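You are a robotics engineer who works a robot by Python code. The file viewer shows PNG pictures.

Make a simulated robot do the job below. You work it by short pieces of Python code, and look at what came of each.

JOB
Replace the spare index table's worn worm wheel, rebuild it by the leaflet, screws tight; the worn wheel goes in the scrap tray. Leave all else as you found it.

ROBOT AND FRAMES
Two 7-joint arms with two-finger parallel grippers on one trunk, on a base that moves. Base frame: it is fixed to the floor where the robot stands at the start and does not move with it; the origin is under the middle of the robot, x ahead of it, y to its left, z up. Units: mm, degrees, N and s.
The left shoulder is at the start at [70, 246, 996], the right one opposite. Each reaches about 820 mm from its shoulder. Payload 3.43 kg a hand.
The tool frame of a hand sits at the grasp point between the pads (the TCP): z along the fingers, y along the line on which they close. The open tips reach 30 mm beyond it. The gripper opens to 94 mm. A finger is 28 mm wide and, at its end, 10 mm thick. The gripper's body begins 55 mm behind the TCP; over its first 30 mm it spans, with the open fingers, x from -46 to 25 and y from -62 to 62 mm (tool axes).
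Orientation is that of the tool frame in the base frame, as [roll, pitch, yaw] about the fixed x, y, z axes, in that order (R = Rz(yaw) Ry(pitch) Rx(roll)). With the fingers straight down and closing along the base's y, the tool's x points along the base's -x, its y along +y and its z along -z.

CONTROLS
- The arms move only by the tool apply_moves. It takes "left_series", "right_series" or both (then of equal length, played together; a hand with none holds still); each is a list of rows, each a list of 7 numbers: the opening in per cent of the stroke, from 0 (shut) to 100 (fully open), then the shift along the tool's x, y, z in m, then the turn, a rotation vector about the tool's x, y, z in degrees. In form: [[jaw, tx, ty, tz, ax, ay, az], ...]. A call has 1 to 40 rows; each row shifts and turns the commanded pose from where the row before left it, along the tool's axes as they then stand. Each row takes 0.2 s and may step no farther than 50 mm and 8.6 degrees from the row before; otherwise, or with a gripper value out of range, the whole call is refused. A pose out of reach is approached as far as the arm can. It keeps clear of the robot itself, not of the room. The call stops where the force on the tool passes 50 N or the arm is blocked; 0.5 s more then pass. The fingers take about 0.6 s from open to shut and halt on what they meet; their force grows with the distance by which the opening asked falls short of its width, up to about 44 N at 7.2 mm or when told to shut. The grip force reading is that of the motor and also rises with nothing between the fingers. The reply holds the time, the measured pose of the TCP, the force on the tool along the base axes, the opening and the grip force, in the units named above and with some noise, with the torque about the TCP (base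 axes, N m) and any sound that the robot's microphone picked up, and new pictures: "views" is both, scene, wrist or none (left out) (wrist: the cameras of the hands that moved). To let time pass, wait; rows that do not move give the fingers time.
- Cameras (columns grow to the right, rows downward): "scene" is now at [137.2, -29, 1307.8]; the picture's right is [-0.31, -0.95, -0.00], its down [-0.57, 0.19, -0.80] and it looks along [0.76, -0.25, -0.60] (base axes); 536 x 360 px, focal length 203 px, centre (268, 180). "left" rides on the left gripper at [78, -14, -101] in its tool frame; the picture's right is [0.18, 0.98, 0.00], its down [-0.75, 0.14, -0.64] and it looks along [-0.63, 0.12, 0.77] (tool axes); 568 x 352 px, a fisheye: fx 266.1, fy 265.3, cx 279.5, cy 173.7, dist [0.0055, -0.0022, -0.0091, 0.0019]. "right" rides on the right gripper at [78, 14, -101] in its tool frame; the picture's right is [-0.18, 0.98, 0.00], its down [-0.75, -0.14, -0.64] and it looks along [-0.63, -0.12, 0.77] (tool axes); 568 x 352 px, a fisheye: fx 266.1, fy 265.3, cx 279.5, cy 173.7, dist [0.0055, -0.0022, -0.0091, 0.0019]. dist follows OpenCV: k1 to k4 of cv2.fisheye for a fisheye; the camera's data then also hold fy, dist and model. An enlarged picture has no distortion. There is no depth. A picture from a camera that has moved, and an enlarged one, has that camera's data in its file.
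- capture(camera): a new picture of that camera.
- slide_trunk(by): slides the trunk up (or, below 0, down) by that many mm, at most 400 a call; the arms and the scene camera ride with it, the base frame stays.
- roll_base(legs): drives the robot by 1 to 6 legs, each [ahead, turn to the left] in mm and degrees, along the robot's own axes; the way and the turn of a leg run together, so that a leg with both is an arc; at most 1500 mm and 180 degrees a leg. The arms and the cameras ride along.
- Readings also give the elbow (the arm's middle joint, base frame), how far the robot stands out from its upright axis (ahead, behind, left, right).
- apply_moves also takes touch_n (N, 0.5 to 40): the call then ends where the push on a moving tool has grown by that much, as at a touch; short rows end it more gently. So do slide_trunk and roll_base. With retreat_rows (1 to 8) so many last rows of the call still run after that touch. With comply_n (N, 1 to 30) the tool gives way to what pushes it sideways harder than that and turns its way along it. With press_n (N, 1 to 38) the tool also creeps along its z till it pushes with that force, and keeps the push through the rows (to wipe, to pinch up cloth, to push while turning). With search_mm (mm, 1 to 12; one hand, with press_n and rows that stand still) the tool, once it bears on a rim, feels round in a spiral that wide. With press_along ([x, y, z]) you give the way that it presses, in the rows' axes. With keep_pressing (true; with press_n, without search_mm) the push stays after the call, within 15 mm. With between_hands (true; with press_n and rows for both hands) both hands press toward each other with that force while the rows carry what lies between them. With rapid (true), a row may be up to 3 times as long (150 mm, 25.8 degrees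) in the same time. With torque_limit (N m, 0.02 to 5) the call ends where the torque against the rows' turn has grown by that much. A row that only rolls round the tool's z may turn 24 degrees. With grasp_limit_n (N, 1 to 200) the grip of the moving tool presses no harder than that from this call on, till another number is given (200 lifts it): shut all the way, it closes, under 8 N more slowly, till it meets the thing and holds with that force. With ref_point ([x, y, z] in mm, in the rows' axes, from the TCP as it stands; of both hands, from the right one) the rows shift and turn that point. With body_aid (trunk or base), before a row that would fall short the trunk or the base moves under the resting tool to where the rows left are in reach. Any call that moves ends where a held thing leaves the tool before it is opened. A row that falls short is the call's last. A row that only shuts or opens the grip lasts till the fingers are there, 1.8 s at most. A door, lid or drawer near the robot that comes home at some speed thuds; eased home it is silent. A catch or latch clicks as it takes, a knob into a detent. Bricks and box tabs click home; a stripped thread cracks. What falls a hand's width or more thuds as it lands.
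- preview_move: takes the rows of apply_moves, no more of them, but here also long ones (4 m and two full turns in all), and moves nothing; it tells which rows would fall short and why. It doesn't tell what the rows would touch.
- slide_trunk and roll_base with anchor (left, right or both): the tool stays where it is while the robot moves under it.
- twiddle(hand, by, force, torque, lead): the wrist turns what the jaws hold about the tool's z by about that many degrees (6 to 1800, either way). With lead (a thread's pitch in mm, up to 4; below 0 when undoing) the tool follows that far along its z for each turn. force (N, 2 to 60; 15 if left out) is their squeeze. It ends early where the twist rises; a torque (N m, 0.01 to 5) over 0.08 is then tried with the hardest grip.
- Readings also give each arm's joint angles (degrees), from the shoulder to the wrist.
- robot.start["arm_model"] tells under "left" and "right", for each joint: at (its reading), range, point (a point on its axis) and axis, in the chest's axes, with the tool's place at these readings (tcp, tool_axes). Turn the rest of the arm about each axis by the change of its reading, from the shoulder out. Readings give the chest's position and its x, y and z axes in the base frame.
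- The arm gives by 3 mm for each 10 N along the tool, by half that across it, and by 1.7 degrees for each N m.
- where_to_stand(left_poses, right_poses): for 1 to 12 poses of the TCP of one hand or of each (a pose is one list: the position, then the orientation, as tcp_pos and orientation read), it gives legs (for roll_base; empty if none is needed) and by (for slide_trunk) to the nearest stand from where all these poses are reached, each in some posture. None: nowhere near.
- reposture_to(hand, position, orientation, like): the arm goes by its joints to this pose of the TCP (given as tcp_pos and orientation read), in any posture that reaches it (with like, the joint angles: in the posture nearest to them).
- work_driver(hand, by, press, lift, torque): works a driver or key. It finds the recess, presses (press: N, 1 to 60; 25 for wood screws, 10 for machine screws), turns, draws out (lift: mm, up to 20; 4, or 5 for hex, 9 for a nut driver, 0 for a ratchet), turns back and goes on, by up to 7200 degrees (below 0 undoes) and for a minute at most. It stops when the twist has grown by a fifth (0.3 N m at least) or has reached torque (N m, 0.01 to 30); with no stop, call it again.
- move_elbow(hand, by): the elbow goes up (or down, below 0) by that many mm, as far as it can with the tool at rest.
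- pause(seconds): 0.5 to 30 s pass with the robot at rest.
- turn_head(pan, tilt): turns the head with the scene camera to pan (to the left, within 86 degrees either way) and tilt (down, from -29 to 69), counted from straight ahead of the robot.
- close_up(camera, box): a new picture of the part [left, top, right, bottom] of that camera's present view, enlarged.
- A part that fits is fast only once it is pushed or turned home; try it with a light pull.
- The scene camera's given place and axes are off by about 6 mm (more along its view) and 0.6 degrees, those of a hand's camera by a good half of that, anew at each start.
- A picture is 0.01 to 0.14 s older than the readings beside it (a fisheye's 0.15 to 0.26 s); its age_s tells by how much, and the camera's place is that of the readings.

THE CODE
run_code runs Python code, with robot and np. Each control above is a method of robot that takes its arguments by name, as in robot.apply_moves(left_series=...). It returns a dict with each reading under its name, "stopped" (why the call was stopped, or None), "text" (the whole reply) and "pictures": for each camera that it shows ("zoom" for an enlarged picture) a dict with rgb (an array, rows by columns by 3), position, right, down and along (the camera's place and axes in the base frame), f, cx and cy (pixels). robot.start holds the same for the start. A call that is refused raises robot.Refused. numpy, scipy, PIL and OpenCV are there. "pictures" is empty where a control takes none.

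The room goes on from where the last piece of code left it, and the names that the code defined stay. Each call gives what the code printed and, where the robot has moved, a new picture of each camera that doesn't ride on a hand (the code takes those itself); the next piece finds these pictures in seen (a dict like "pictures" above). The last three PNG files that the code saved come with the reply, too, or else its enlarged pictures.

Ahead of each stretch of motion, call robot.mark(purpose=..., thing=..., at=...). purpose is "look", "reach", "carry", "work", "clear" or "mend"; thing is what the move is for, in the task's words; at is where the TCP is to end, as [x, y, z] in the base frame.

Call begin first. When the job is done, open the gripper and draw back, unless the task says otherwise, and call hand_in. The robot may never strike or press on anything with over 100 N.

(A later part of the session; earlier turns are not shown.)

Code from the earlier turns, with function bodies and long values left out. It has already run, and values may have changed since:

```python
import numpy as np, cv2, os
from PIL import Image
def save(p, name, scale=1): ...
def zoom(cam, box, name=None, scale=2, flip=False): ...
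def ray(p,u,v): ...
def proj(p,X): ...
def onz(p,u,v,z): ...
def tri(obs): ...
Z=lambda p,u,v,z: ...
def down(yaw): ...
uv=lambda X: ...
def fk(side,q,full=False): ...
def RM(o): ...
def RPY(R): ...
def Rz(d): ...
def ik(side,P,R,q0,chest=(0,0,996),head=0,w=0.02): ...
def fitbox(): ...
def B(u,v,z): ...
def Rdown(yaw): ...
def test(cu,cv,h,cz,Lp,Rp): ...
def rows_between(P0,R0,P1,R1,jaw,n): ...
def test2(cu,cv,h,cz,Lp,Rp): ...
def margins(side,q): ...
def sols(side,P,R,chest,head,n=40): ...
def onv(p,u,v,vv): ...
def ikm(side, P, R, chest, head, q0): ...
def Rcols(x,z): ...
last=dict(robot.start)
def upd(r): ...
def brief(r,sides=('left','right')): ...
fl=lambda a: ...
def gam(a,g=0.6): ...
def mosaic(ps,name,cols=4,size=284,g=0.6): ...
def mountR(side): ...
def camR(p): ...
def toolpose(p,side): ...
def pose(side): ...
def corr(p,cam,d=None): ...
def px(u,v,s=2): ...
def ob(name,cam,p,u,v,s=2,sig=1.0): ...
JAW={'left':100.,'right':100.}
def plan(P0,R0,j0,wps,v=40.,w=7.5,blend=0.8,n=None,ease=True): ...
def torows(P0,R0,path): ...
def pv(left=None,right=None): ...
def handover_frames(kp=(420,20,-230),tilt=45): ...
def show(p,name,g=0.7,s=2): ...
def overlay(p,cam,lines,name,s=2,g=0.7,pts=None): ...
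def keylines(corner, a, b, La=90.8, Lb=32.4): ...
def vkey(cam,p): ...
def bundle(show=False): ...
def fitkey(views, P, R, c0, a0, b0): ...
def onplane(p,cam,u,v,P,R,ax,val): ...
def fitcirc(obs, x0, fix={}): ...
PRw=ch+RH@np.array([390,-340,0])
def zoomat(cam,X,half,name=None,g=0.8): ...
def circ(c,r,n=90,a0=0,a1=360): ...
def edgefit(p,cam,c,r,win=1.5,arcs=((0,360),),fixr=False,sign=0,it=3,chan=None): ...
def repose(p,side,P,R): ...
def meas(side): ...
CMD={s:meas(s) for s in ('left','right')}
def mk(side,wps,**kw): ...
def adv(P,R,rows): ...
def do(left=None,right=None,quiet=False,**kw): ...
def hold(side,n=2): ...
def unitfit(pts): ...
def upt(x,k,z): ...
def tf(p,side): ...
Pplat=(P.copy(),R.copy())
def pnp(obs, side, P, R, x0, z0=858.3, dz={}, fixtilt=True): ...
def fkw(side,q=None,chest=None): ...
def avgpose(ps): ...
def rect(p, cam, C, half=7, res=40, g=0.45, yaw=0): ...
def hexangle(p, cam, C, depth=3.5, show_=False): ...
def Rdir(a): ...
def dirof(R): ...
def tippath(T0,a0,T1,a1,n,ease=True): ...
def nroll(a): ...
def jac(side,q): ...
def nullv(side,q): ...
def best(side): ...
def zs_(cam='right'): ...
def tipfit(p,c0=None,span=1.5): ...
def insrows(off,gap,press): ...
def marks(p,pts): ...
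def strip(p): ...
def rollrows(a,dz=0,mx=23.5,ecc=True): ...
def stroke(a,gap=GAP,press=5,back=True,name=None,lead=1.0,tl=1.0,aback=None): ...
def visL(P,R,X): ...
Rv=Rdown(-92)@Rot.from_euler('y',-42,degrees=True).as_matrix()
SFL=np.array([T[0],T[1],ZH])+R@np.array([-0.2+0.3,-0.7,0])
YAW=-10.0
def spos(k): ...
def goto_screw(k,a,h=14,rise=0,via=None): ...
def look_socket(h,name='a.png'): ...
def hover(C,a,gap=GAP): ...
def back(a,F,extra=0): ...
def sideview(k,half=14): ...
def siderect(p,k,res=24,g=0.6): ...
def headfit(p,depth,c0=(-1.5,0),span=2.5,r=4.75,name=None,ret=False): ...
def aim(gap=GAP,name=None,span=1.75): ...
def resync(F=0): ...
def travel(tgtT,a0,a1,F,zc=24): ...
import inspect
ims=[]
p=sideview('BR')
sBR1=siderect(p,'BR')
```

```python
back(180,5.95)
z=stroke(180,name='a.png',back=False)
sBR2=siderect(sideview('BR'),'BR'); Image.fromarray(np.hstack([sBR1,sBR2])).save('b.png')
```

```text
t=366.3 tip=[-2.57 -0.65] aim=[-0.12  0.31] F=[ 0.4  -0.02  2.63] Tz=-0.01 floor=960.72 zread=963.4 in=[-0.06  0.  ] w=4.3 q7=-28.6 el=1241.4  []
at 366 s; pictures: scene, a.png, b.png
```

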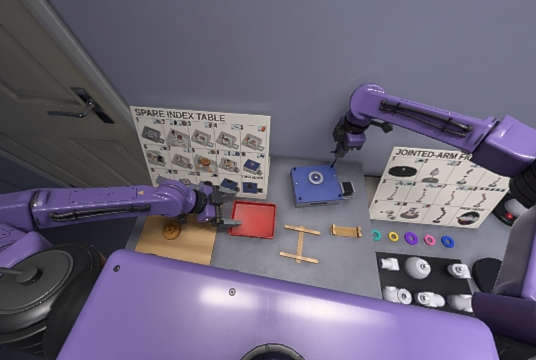

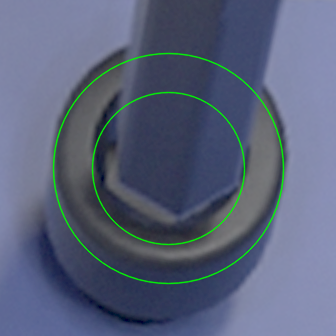

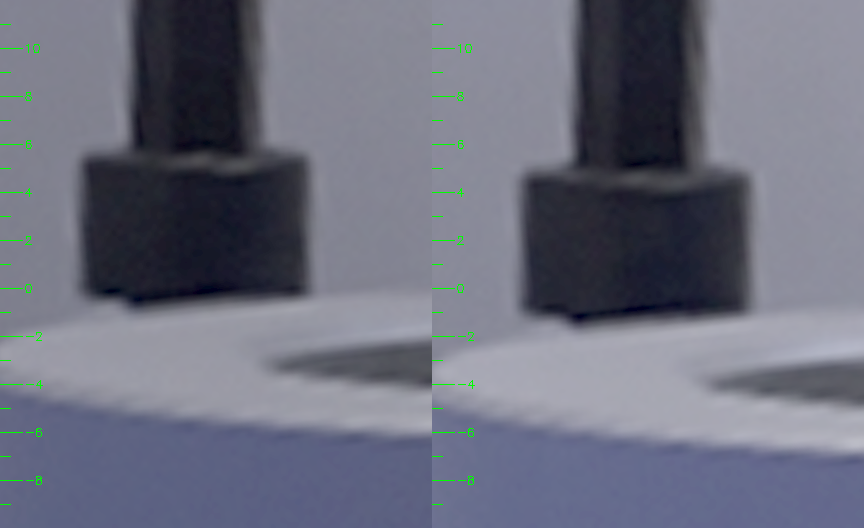

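```python
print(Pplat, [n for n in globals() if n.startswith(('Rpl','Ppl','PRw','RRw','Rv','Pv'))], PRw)
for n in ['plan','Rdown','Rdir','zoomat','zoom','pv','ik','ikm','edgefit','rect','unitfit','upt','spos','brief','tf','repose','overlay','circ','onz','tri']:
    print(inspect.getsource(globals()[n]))
zoom('scene',[135,125,275,205],'a.png')
zoom('scene',[270,150,390,270],'b.png')
```

```text
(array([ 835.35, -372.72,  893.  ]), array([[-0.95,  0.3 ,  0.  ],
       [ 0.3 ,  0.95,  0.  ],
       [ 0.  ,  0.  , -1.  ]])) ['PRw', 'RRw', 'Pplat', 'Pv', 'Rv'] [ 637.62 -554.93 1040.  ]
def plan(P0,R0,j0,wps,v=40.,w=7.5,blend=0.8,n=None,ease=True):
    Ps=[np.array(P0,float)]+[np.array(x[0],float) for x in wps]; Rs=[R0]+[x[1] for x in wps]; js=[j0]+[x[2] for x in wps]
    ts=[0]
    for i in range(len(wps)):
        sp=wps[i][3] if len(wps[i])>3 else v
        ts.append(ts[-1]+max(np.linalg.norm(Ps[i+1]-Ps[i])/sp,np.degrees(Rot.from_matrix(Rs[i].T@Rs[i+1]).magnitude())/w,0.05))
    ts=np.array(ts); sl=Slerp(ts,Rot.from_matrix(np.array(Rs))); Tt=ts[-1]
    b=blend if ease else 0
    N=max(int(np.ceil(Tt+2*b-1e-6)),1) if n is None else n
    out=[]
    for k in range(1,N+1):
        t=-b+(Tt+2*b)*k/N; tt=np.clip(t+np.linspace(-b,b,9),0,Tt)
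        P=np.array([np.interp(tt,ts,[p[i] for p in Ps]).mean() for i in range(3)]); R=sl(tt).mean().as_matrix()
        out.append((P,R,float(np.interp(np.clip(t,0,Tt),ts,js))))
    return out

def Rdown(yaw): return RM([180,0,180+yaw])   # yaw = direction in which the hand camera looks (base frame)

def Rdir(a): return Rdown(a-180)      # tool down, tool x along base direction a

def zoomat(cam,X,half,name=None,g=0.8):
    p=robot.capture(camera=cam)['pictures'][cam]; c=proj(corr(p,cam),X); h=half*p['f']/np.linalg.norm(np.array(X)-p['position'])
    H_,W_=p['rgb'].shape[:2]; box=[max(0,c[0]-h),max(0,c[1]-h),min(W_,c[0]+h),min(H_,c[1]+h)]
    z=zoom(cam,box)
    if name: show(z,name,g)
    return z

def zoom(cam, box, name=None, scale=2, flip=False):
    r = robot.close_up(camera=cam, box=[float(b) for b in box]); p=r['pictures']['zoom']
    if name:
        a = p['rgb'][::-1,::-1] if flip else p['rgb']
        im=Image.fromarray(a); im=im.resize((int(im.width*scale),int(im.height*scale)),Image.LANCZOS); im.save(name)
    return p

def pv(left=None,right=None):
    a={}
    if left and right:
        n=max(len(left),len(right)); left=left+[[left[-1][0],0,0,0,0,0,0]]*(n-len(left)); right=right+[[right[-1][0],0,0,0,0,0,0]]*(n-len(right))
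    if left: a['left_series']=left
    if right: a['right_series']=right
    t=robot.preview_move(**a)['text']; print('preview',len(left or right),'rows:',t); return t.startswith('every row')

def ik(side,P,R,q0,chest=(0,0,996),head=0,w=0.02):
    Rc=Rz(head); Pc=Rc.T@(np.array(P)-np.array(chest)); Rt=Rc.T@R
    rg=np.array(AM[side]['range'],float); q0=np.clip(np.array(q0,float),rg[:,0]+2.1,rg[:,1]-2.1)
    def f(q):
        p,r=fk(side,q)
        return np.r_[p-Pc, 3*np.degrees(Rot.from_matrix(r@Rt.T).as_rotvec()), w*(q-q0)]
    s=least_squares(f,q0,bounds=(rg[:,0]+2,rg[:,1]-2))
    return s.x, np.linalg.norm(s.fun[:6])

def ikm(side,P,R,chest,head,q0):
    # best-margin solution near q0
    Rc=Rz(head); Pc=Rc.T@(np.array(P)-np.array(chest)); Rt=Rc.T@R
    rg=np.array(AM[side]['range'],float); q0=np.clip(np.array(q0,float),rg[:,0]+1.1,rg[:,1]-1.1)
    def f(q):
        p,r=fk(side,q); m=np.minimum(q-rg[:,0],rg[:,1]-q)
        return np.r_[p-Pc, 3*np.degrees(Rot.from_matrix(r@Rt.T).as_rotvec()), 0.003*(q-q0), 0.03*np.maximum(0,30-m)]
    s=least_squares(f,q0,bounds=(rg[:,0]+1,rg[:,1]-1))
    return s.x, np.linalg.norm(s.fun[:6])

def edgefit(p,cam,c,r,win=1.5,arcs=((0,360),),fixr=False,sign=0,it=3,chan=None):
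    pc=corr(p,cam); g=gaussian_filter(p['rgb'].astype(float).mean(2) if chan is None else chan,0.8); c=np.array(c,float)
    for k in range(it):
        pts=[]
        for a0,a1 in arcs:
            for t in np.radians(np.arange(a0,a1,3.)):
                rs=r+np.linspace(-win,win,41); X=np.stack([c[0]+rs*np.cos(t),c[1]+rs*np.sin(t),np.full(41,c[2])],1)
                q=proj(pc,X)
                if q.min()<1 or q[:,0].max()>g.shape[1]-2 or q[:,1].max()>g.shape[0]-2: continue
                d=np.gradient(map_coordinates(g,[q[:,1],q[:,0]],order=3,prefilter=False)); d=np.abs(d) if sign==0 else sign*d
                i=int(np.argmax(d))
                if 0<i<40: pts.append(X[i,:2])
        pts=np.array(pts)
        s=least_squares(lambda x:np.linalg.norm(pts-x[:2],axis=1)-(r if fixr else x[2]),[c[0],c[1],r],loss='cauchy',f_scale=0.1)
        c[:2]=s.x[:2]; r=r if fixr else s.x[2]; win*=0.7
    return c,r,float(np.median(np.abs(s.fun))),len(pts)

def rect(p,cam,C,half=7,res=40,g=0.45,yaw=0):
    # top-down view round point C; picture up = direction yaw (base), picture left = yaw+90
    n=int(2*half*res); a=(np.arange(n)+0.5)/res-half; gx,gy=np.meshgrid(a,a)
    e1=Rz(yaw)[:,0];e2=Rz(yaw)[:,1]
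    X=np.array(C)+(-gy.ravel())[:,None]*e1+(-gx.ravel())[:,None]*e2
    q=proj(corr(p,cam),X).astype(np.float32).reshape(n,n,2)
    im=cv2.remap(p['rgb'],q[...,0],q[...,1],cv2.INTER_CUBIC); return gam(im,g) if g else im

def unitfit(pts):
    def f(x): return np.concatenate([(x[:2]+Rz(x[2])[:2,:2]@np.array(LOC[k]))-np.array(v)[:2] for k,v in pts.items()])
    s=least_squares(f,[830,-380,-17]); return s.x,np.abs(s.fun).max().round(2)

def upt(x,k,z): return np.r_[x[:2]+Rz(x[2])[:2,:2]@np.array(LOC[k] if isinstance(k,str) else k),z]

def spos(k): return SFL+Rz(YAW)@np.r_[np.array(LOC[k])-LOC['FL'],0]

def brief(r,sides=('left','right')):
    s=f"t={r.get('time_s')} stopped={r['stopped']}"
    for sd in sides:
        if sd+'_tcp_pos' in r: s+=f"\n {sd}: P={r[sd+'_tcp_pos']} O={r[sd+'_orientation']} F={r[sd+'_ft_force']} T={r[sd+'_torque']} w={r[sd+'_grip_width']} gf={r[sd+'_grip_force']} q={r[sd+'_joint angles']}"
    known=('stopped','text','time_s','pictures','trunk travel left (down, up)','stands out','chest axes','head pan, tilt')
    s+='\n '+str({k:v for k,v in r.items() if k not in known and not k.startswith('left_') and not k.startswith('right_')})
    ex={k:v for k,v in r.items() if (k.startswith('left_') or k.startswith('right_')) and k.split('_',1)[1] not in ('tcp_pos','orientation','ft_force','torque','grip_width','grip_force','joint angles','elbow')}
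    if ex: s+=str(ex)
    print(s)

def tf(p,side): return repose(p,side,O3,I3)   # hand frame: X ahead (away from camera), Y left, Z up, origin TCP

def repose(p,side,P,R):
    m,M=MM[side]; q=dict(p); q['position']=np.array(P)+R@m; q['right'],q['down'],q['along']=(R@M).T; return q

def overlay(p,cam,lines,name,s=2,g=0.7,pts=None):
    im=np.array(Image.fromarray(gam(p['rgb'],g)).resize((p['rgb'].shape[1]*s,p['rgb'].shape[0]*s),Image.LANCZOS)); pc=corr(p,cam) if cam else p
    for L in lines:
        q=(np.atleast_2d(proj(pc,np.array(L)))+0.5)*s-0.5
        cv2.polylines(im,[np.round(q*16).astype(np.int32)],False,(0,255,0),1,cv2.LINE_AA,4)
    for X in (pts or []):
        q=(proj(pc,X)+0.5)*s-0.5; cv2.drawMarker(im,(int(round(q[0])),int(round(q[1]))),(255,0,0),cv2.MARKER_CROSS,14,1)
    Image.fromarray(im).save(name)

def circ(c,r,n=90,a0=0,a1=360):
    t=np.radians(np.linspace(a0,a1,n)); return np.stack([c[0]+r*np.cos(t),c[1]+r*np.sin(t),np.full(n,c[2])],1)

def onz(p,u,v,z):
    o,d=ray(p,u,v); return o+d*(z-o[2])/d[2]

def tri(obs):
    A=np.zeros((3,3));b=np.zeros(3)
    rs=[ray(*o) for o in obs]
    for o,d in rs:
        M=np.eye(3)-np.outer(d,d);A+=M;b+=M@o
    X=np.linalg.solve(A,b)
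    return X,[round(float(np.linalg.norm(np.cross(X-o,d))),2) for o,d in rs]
at 366 s; pictures: a.png, b.png
```

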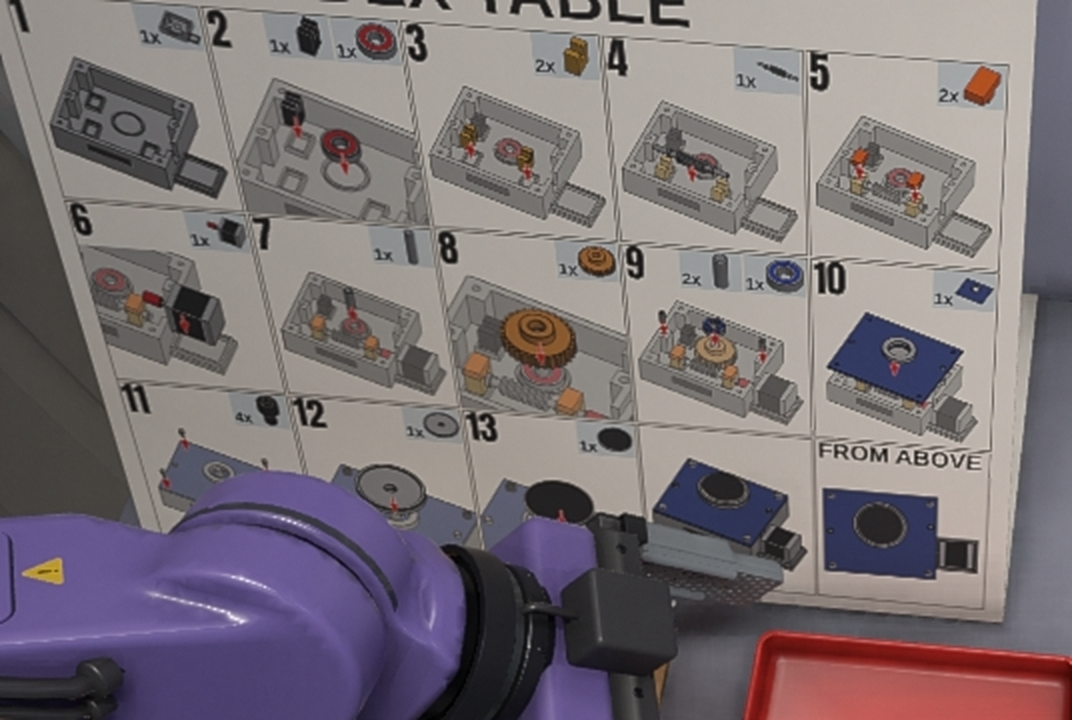

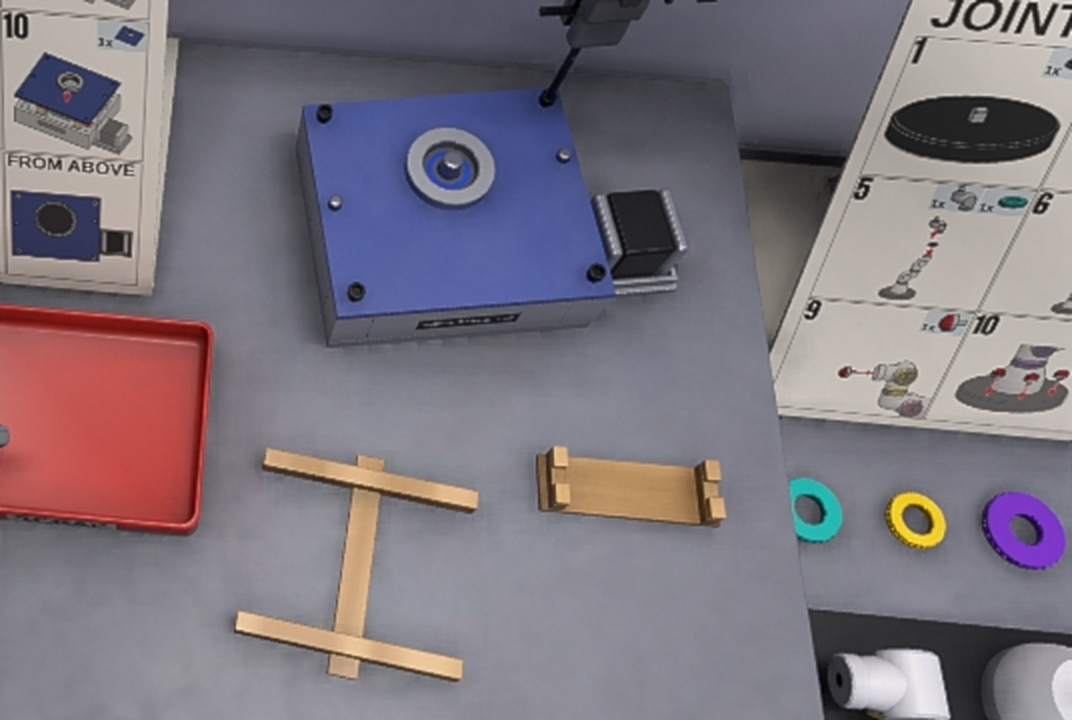

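```python
print(YAW, SFL, spos('C'), RPY(Rv), last['left_joint angles'], last['left_elbow'], JAW)
ch=np.array(last['chest position']); hd=-24.9
SP=spos('C').copy()
for yaw in (-10,-55,-100):
    for nm,P,dy in (('boss',[SP[0],SP[1],883],0),('H',B(693+15,-21,852),-16.5)):
        q,e=ikm('left',P,Rdown(yaw+dy),ch,hd,last['left_joint angles']); print(yaw,nm,q.round(0),round(e,2))
P,R=CMD['right']
RPk=(PRw.copy(),Rdir(250))
rr=mk('right',[(P+[0,0,12],R,0,6),(P+[-10,0,55],R,0,25),(RPk[0],RPk[1],0,40)],blend=0.6)
Rc0=Rdown(YAW-90)
ll=mk('left',[(CMD['left'][0]+[0,-20,45],Rv,100,20),([SP[0],SP[1]+60,945],Rc0,80,36),([SP[0],SP[1],920],Rc0,78,18)])
print(len(rr),len(ll)); pv(left=ll,right=rr)
```

```text
-10.0 [ 772.72 -291.87  858.01] [ 833.62 -372.67  858.01] [180.  42.  88.] [69.4, 85.3, 66.1, 136.6, -108.6, -24.5, -9.6] [753.7, 354.0, 1188.8] {'left': 100.0, 'right': 0}
-10 boss [ 75.  -3.  85.  64. -73. -95. 112.] 0.0
-10 H [ 77.   6.  70. 107. -84. -88. 131.] 0.0
-55 boss [ 74.  -3.  85.  64. -74. -96.  67.] 0.0
-55 H [ 77.   6.  70. 107. -84. -88.  86.] 0.0
-100 boss [ 74.  -3.  86.  64. -74. -96.  22.] 0.0
-100 H [ 76.   6.  70. 107. -84. -89.  41.] 0.0
12 15
preview 15 rows: every row is in reach
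at 366 s; pictures: scene
```

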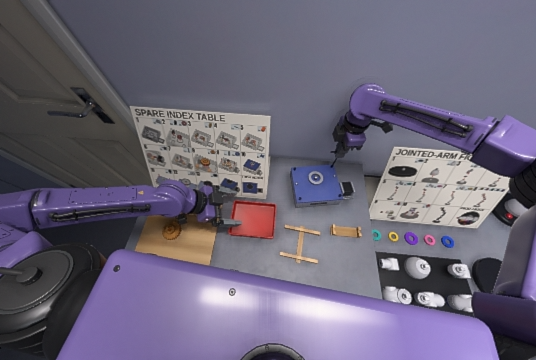

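```python
robot.mark(purpose='reach',thing='cover',at=fl([SP[0],SP[1],920]))
r=do(left=ll,right=rr,views='wrist')
show(r['pictures']['left'],'a.png'); show(r['pictures']['right'],'b.png')
```

```text
t=369.9 stopped=None
 left: P=[831.8, -372.4, 921.3] O=[-179.8, -0.1, 79.8] F=[-0.1, -0.3, 0.5] T=[0.0, 0.04, -0.01] w=73.6 gf=0.1 q=[87.6, -3.0, 74.7, 67.8, -60.1, -89.3, 21.5]
 right: P=[634.7, -552.9, 1041.3] O=[179.8, 0.0, -110.1] F=[-0.1, 0.6, -0.5] T=[-0.03, -0.03, -0.01] w=4.3 gf=43.8 q=[120.2, 86.8, 62.1, 127.3, -51.2, -110.8, -18.7]
 {"left joints allow a turn about the tool's z of": [200.0, -170.0], "right joints allow a turn about the tool's z of": [190.0, -150.0], 'robot x, y, heading': [421.9, -83.3, -24.9], 'chest position': [425.3, -81.4, 1215.6]}
   left cmd [ 833.6 -372.7  920. ] [180.   0.  80.] meas-cmd [-1.2  0.4  0.7] [ 0.08  0.13 -0.22] 
   right cmd [ 637.6 -554.9 1040. ] [-180.    0. -110.] meas-cmd [-2.2  2.4  1.3] [ 0.13  0.15 -0.06]
at 370 s; pictures: scene, a.png, b.png
```

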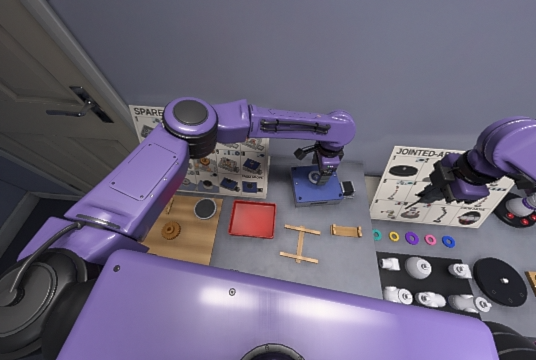

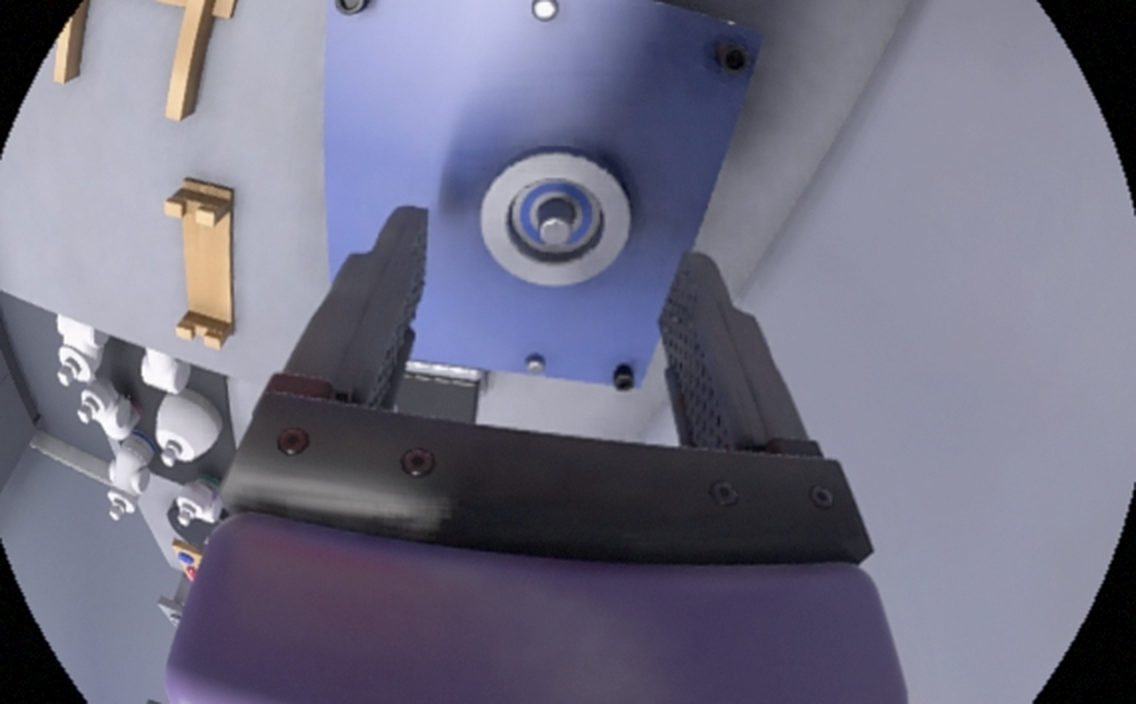

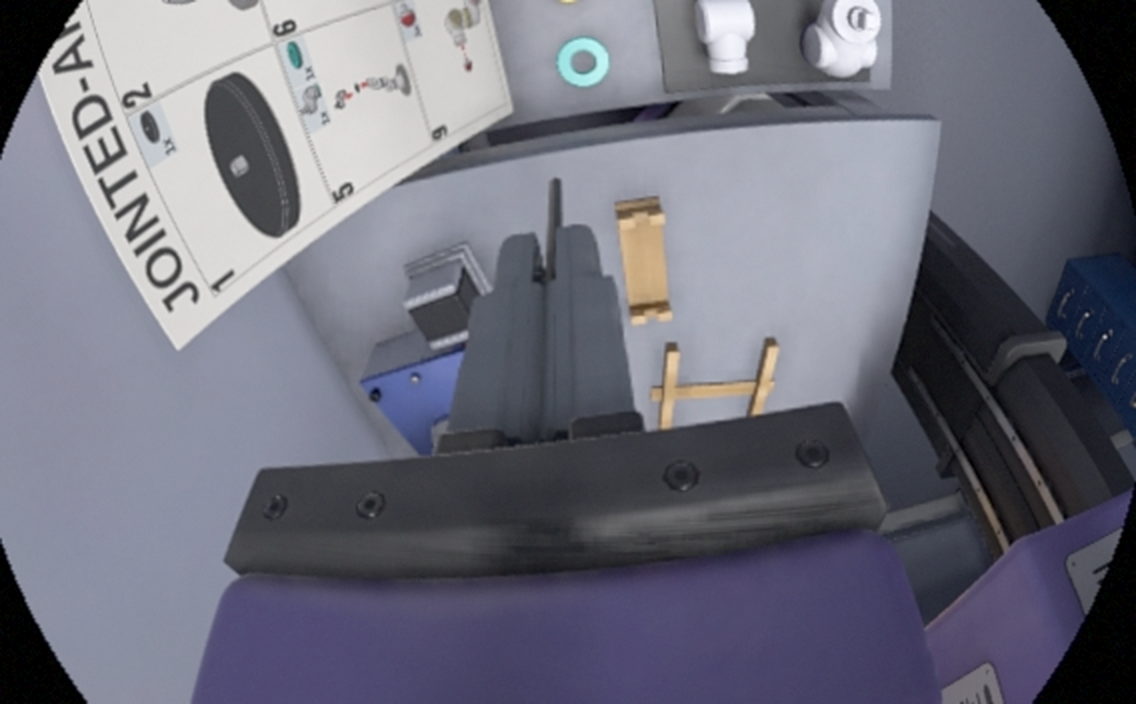

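```python
pL=robot.capture(camera='left')['pictures']['left']; pLc=pL
z=zoom('left',[228,62,328,152],'a.png')
pt=tf(z,'left')
for d in (60,61,62):
    print(d,edgefit(pt,'left',[0,0,-d],25,win=3,arcs=((-100,100),),sign=-1,it=5))
Image.fromarray(rect(tf(pL,'left'),'left',[0,0,-69],half=100,res=5,g=0.7)).save('b.png')
```

```text
60 (array([  0.09,   1.34, -60.  ]), np.float64(25.837305625236276), 0.03406402287916421, 67)
61 (array([  0.58,   1.43, -61.  ]), np.float64(25.996190537349275), 0.03466102759571754, 67)
62 (array([  1.08,   1.53, -62.  ]), np.float64(26.15095456444043), 0.034850473369154145, 67)
at 370 s; pictures: a.png, b.png
```

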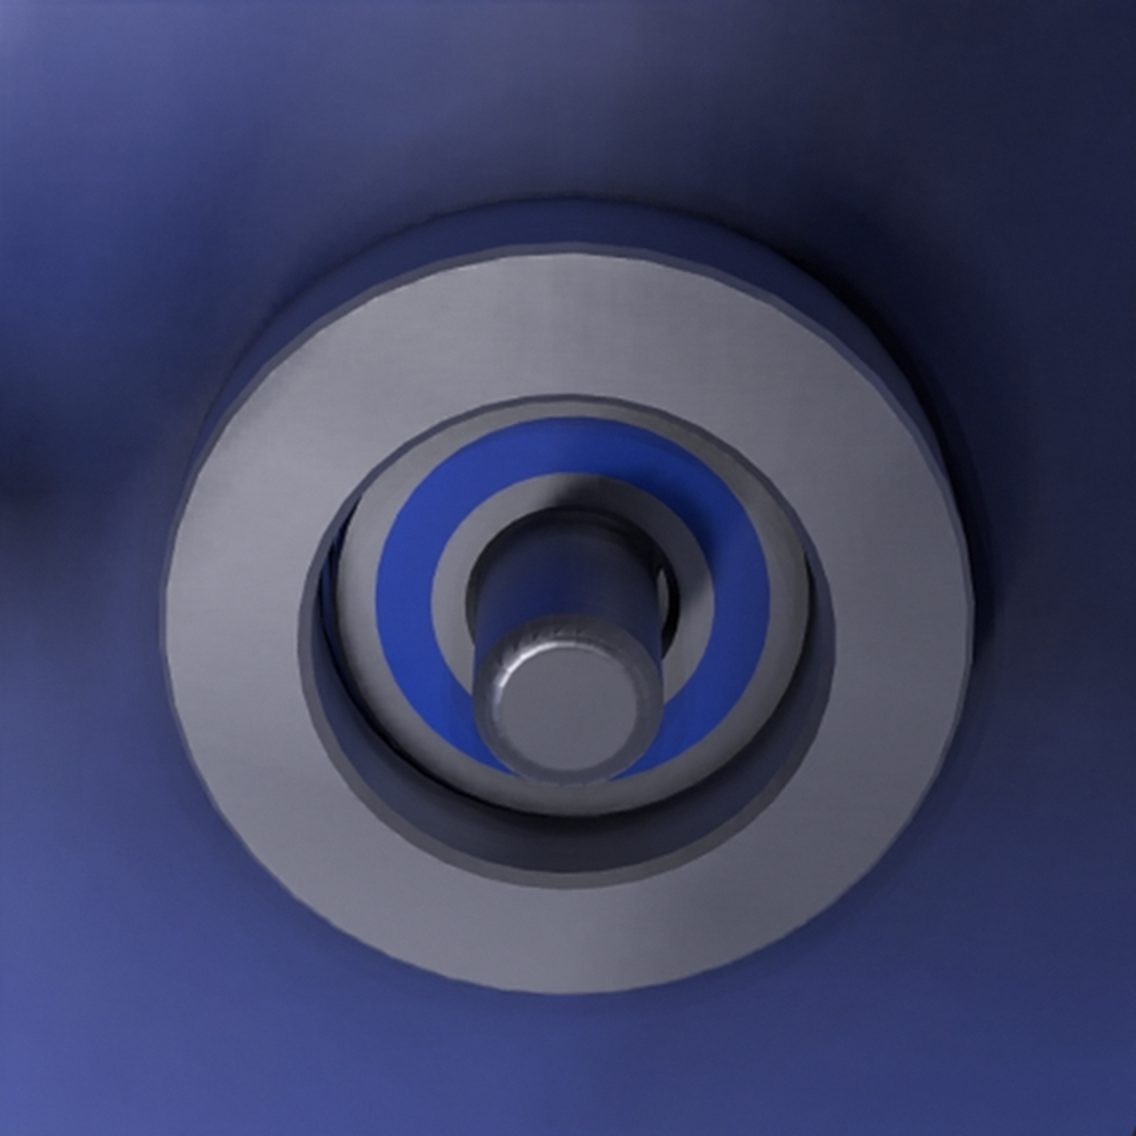

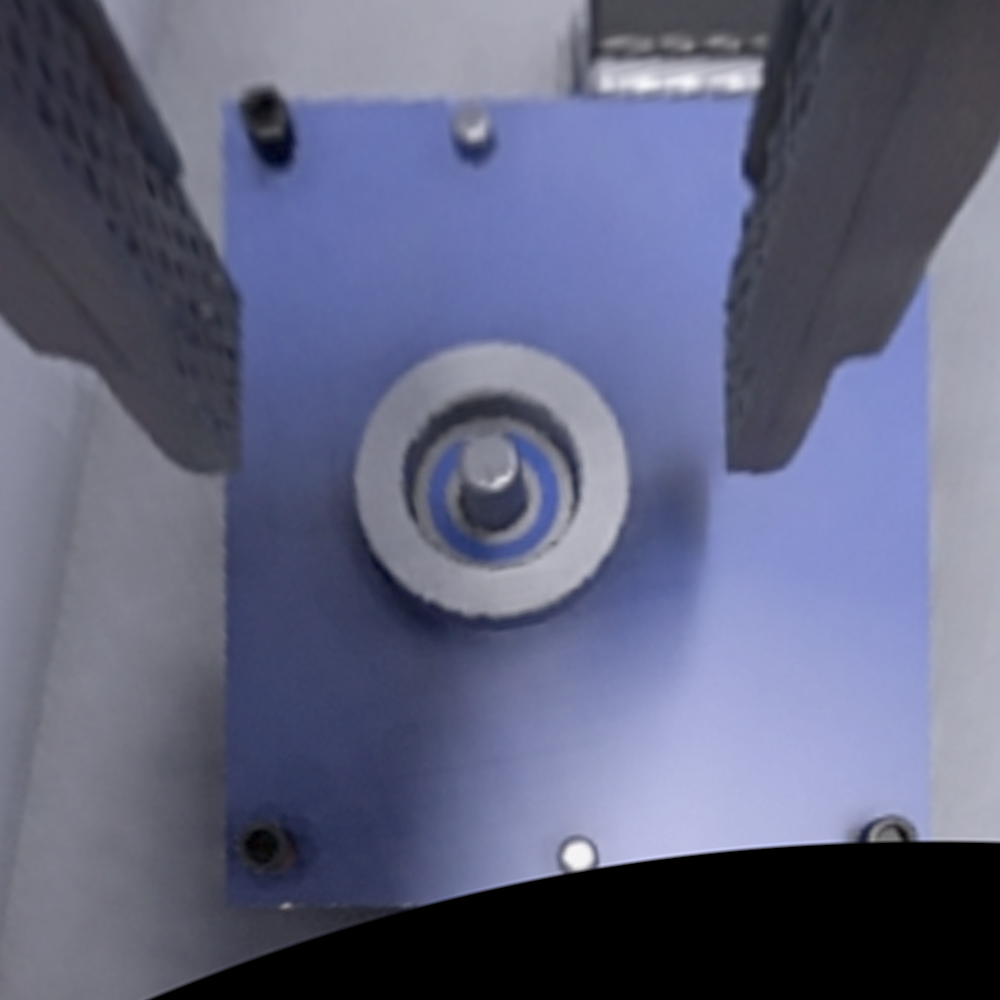

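```python
def hshift(side,X,Y,Z=0):
    P,R=CMD[side]; return P+R@np.array([-X,Y,-Z])
tg=hshift('left',-0.9,1.2,-36.9)
robot.mark(purpose='reach',thing='cover',at=fl(tg))
r=do(left=mk('left',[(tg,Rc0,66,9)],ease=False),touch_n=4)
if not r['stopped']:
    r=do(left=[[0,0,0,0,0,0,0]]*2)
z=zoom('left',[200,70,360,200],'a.png')
print(edgefit(tf(z,'left'),'left',[0,0,-21],25.5,win=3,arcs=((-60,60),(120,240)),sign=-1,it=5))
```

```text
t=372.0 stopped=None
 left: P=[834.0, -370.2, 883.9] O=[-179.8, -0.2, 79.8] F=[-0.6, -0.4, -0.1] T=[-0.03, -0.03, 0.01] w=61.6 gf=0.1 q=[82.3, -4.4, 73.8, 64.0, -64.9, -86.5, 19.2]
 {"left joints allow a turn about the tool's z of": [190.0, -170.0], 'robot x, y, heading': [421.9, -83.3, -24.9], 'chest position': [425.8, -81.7, 1219.6]}
   left cmd [ 835.  -372.   883.1] [180.   0.  80.] meas-cmd [-1.1  1.   0.6] [ 0.23  0.12 -0.22] 
t=372.7 stopped=None
 left: P=[834.5, -370.1, 883.9] O=[-179.8, -0.2, 79.8] F=[0.2, 1.3, 0.7] T=[0.03, 0.0, -0.03] w=51.8 gf=44.0 q=[82.3, -4.4, 73.8, 63.8, -64.8, -86.5, 19.0]
 {"left joints allow a turn about the tool's z of": [190.0, -170.0], 'robot x, y, heading': [421.9, -83.3, -24.9], 'chest position': [425.5, -81.5, 1219.6]}{'left_mean force': [0.93, 0.29, 0.65], 'right_mean force': [-0.11, -0.2, -0.23]}
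   left cmd [ 835.  -372.   883.1] [180.   0.  80.] meas-cmd [-0.6  1.1  0.6] [ 0.23  0.11 -0.22] 
(array([ -0.98,  -0.24, -21.  ]), np.float64(25.731581399740367), 0.038131309058705654, 69)
at 373 s; pictures: scene, a.png
```

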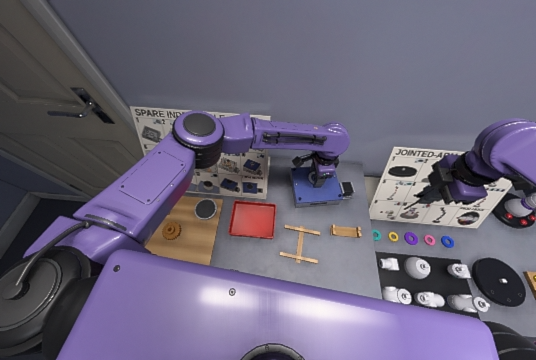

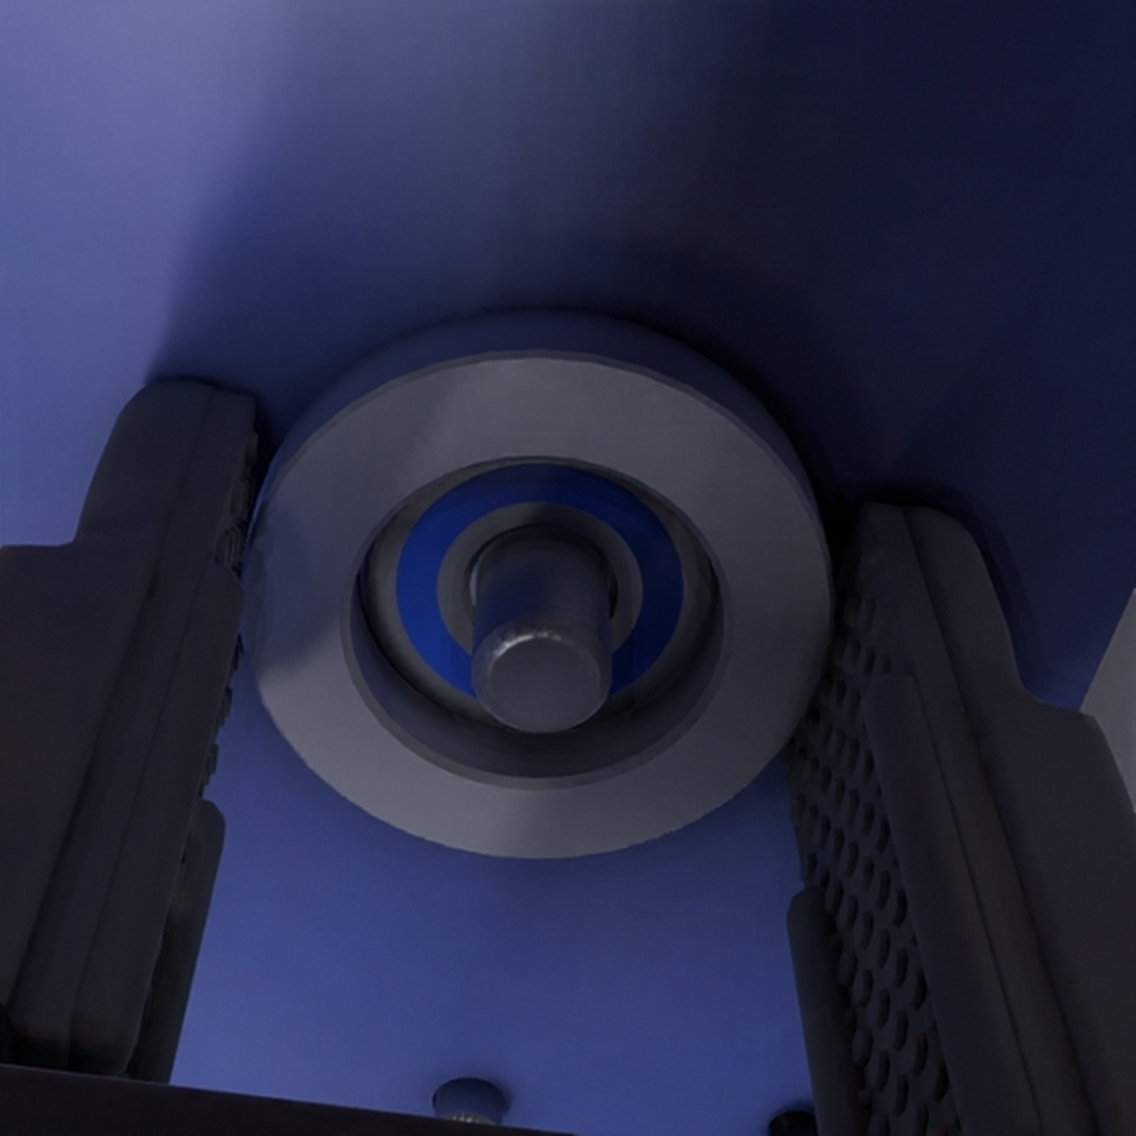

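```python
Pcov=(CMD['left'][0].copy(),CMD['left'][1].copy()); covmeas=meas('left')
refC={'full':robot.capture(camera='left')['pictures']['left'],'boss':z}
def hz(X,half,name=None,g=0.6,side='left'):
    p=robot.capture(camera=side)['pictures'][side]; pc=corr(tf(p,side),side); c=proj(pc,X); h=half*p['f']/np.linalg.norm(np.array(X)-pc['position'])
    H_,W_=p['rgb'].shape[:2]; z=zoom(side,[max(0,c[0]-h),max(0,c[1]-h),min(W_,c[0]+h),min(H_,c[1]+h)])
    if name: show(z,name,g)
    return z
refC['dL']=hz([-69,-17,-31],18); refC['dR']=hz([69,4,-31],25)
refS=zoom('scene',[285,155,365,215])
robot.mark(purpose='carry',thing='cover',at=fl(Pcov[0]+[0,0,32]))
r=do(left=[[0,0,0,-0.003,0,0,0]]*4+[[0,0,0,-0.005,0,0,0]]*4,touch_n=24)
zoom('scene',[275,135,375,215],'b.png'); show(robot.capture(camera='left')['pictures']['left'],'a.png')
```

```text
t=374.8 stopped=None
 left: P=[834.2, -372.9, 916.4] O=[-179.9, -0.2, 79.8] F=[0.2, -0.5, -3.6] T=[-0.01, -0.02, 0.02] w=51.8 gf=44.5 q=[86.5, -2.9, 75.3, 67.4, -61.2, -89.8, 21.5]
 {"left joints allow a turn about the tool's z of": [200.0, -170.0], 'robot x, y, heading': [421.9, -83.3, -24.9], 'chest position': [425.7, -82.7, 1217.1]}
   left cmd [ 835.  -372.   915.1] [180.   0.  80.] meas-cmd [-0.9 -0.8  0.7] [ 0.22  0.06 -0.27]
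at 375 s; pictures: scene, b.png, a.png
```

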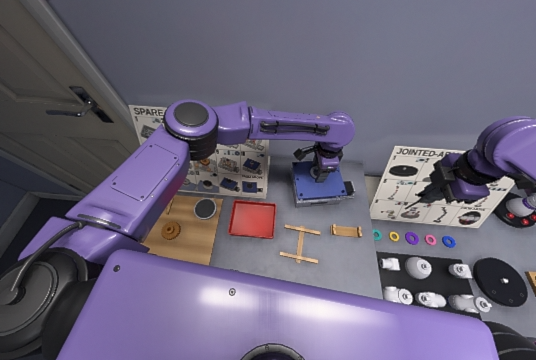

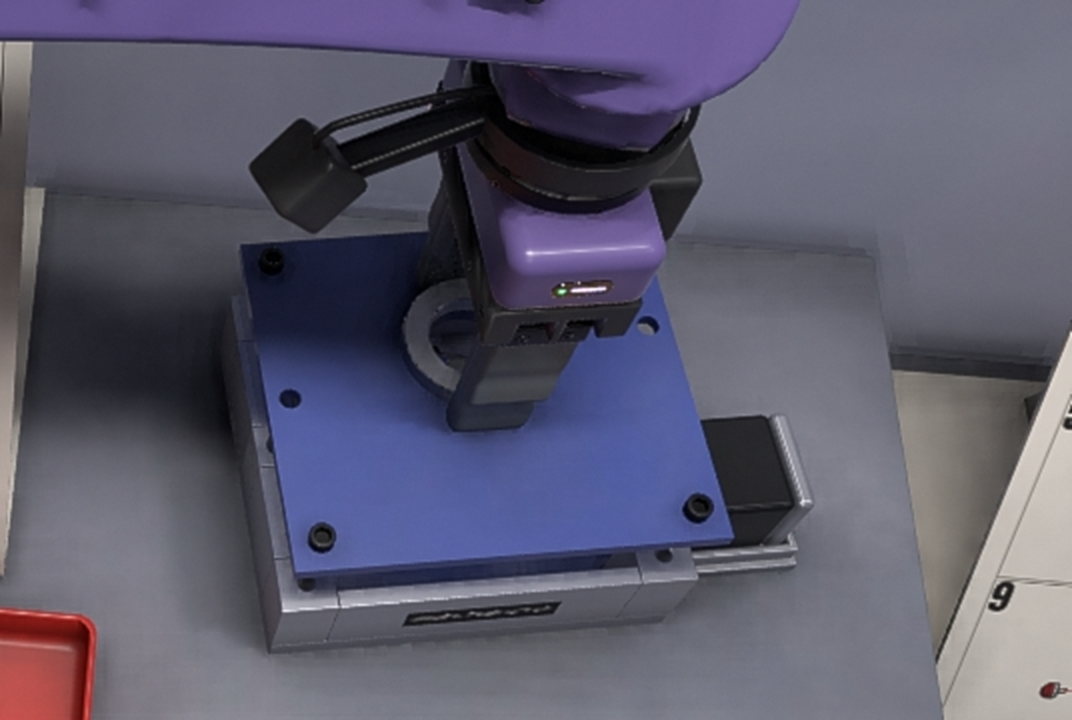

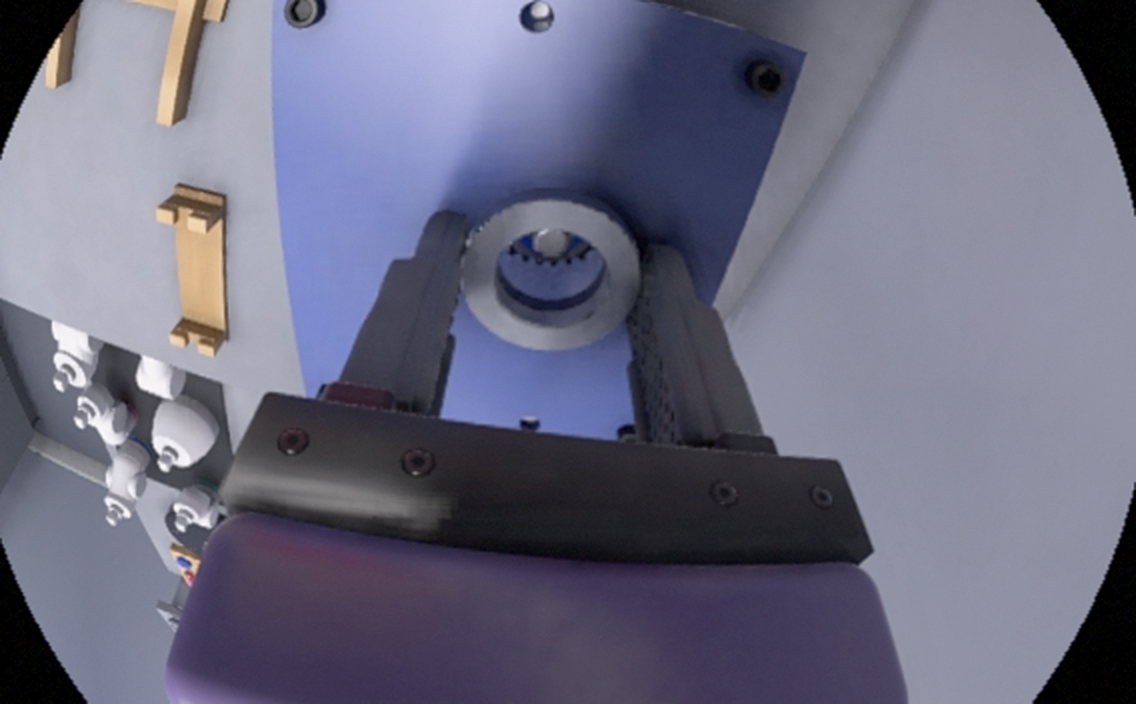

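```python
refC['up32']=robot.capture(camera='left')['pictures']['left']; refC['dL32']=hz([-69,-17,-31],18); refC['boss32']=hz([0,0,-25],32)
ps=zoom('scene',[265,205,375,280])
Hc=B(693,-21,816); yawH=-26.5
box=[Hc+Rz(yawH)@[a,b,0] for a,b in [(70,80),(70,-80),(-70,-80),(-70,80),(70,80)]]
overlay(ps,'scene',[box,[B(744,32,816),B(731,-86,816)],[B(656,43,816),B(642,-75,816)]],'a.png',pts=[Hc]+[Hc+Rz(yawH)@[a,b,0] for a in (-59,59) for b in (-69,69)])
```

```text
at 375 s; pictures: a.png
```

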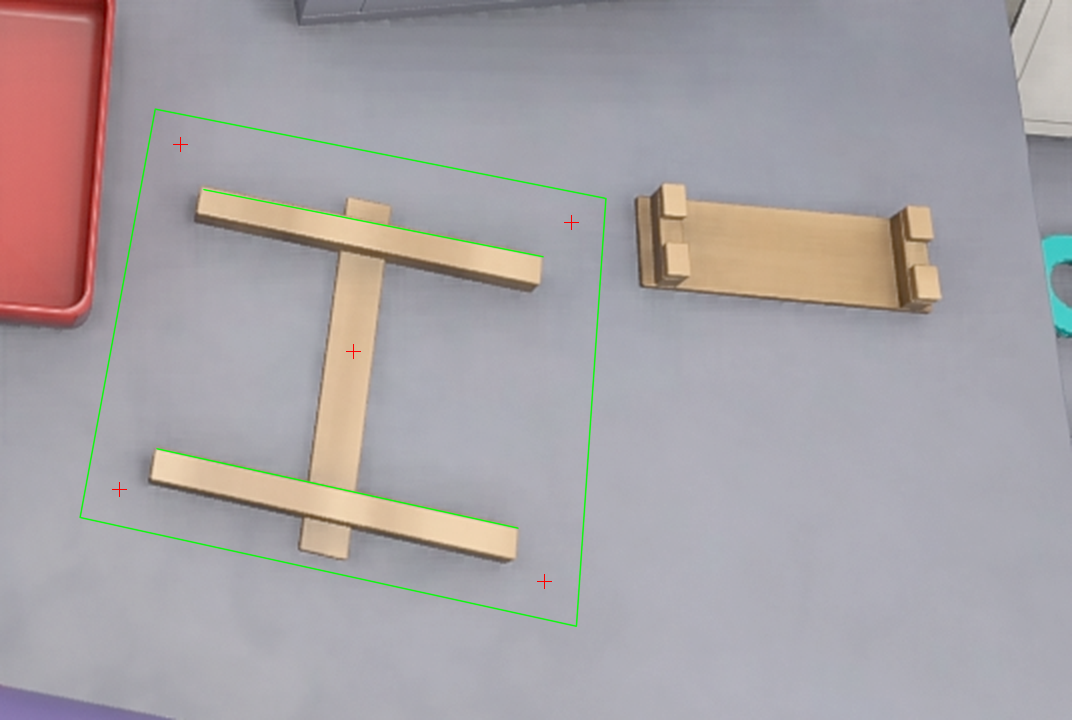

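```python
Hc=B(688,-21,816); RH=Rdown(yawH-90); PH=Hc+Rz(yawH)@[16.5,0,0]; PH[2]=853
robot.mark(purpose='carry',thing='cover',at=fl(PH))
P,R=CMD['left']
rows=mk('left',[(P+[0,0,18],R,0,12),(PH+[0,0,52],RH,0,30),(PH+[0,0,9],RH,0,15)],blend=0.9)
if pv(left=rows):
    r=do(left=rows)
    r=do(left=[[0,0,0,0.003,0,0,0]]*5,touch_n=3.5)
zoom('scene',[255,175,375,280],'a.png')
```

```text
preview 14 rows: every row is in reach
t=378.0 stopped=None
 left: P=[653.5, -263.8, 864.9] O=[179.9, 0.1, 63.3] F=[-1.0, -0.3, -4.6] T=[-0.01, -0.04, -0.03] w=51.8 gf=43.7 q=[85.8, 2.7, 65.9, 109.0, -79.4, -81.1, 40.8]
 {"left joints allow a turn about the tool's z of": [210.0, -140.0], 'robot x, y, heading': [421.9, -83.3, -24.9], 'chest position': [425.4, -82.7, 1216.7]}
   left cmd [ 654.1 -262.4  862. ] [180.    0.   63.5] meas-cmd [-0.7 -1.1  2.4] [-0.13 -0.01 -0.26] 
t=379.8 stopped=stopped in row 5 (left hand): the force on the tool changed by as much as was asked; the commanded pose now lies on the row's line, as far along as the tool got
 left: P=[653.0, -263.5, 849.9] O=[-180.0, 0.1, 63.3] F=[0.0, -0.5, -3.4] T=[0.05, -0.03, 0.0] w=51.8 gf=43.5 q=[84.6, 2.2, 64.5, 107.7, -81.1, -79.6, 40.1]
 {"left joints allow a turn about the tool's z of": [210.0, -130.0], 'robot x, y, heading': [421.9, -83.3, -24.9], 'chest position': [425.3, -82.6, 1216.7], 'stopped in row 5 (left hand)': "the force on the tool changed by as much as was asked; the commanded pose now lies on the row's line, as far along as the tool got"}
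   left cmd [ 653.1 -262.8  849.7] [-179.9    0.    63.2] meas-cmd [0. 0. 0.] [0. 0. 0.] (reset)
at 380 s; pictures: scene, a.png
```

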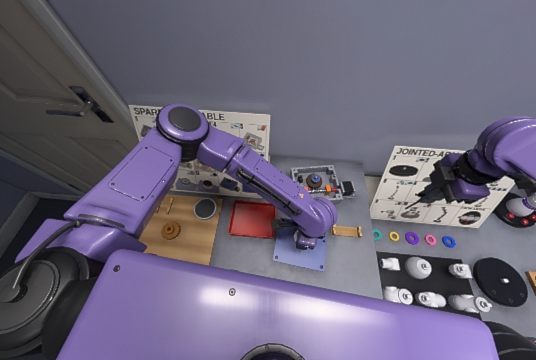

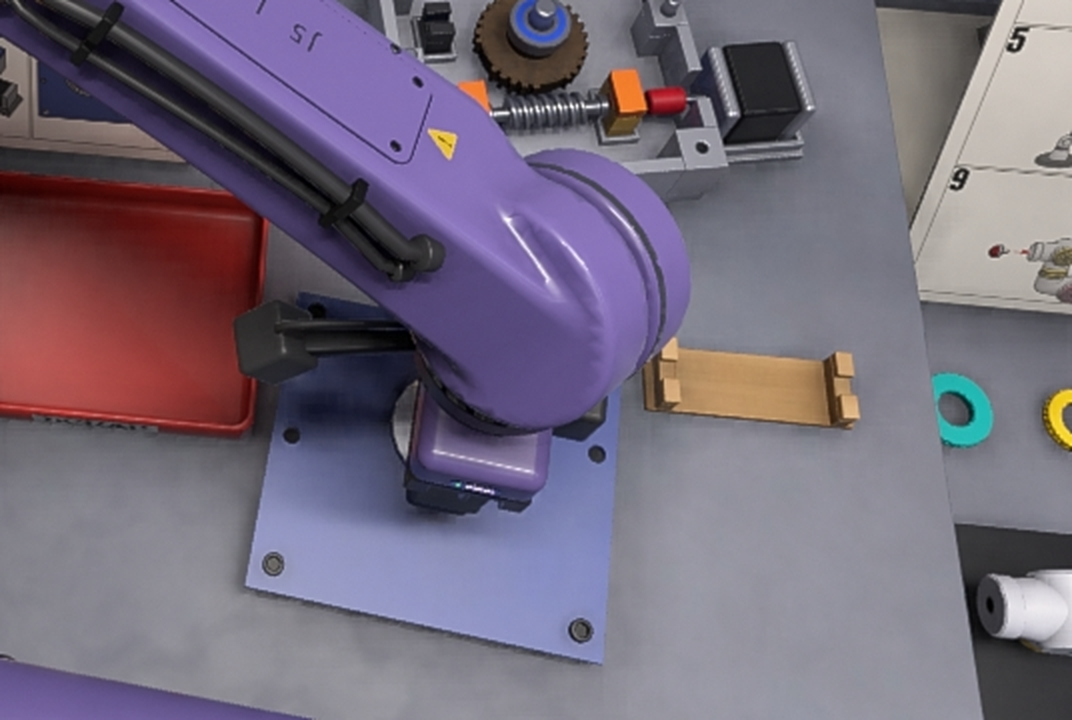

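```python
pS=zoom('scene',[285,155,365,215],'a.png')
print(SP, proj(corr(pS,'scene'),[835,-372,868])*2)
```

```text
[ 833.62 -372.67  858.01] [429.17 250.38]
at 380 s; pictures: a.png
```

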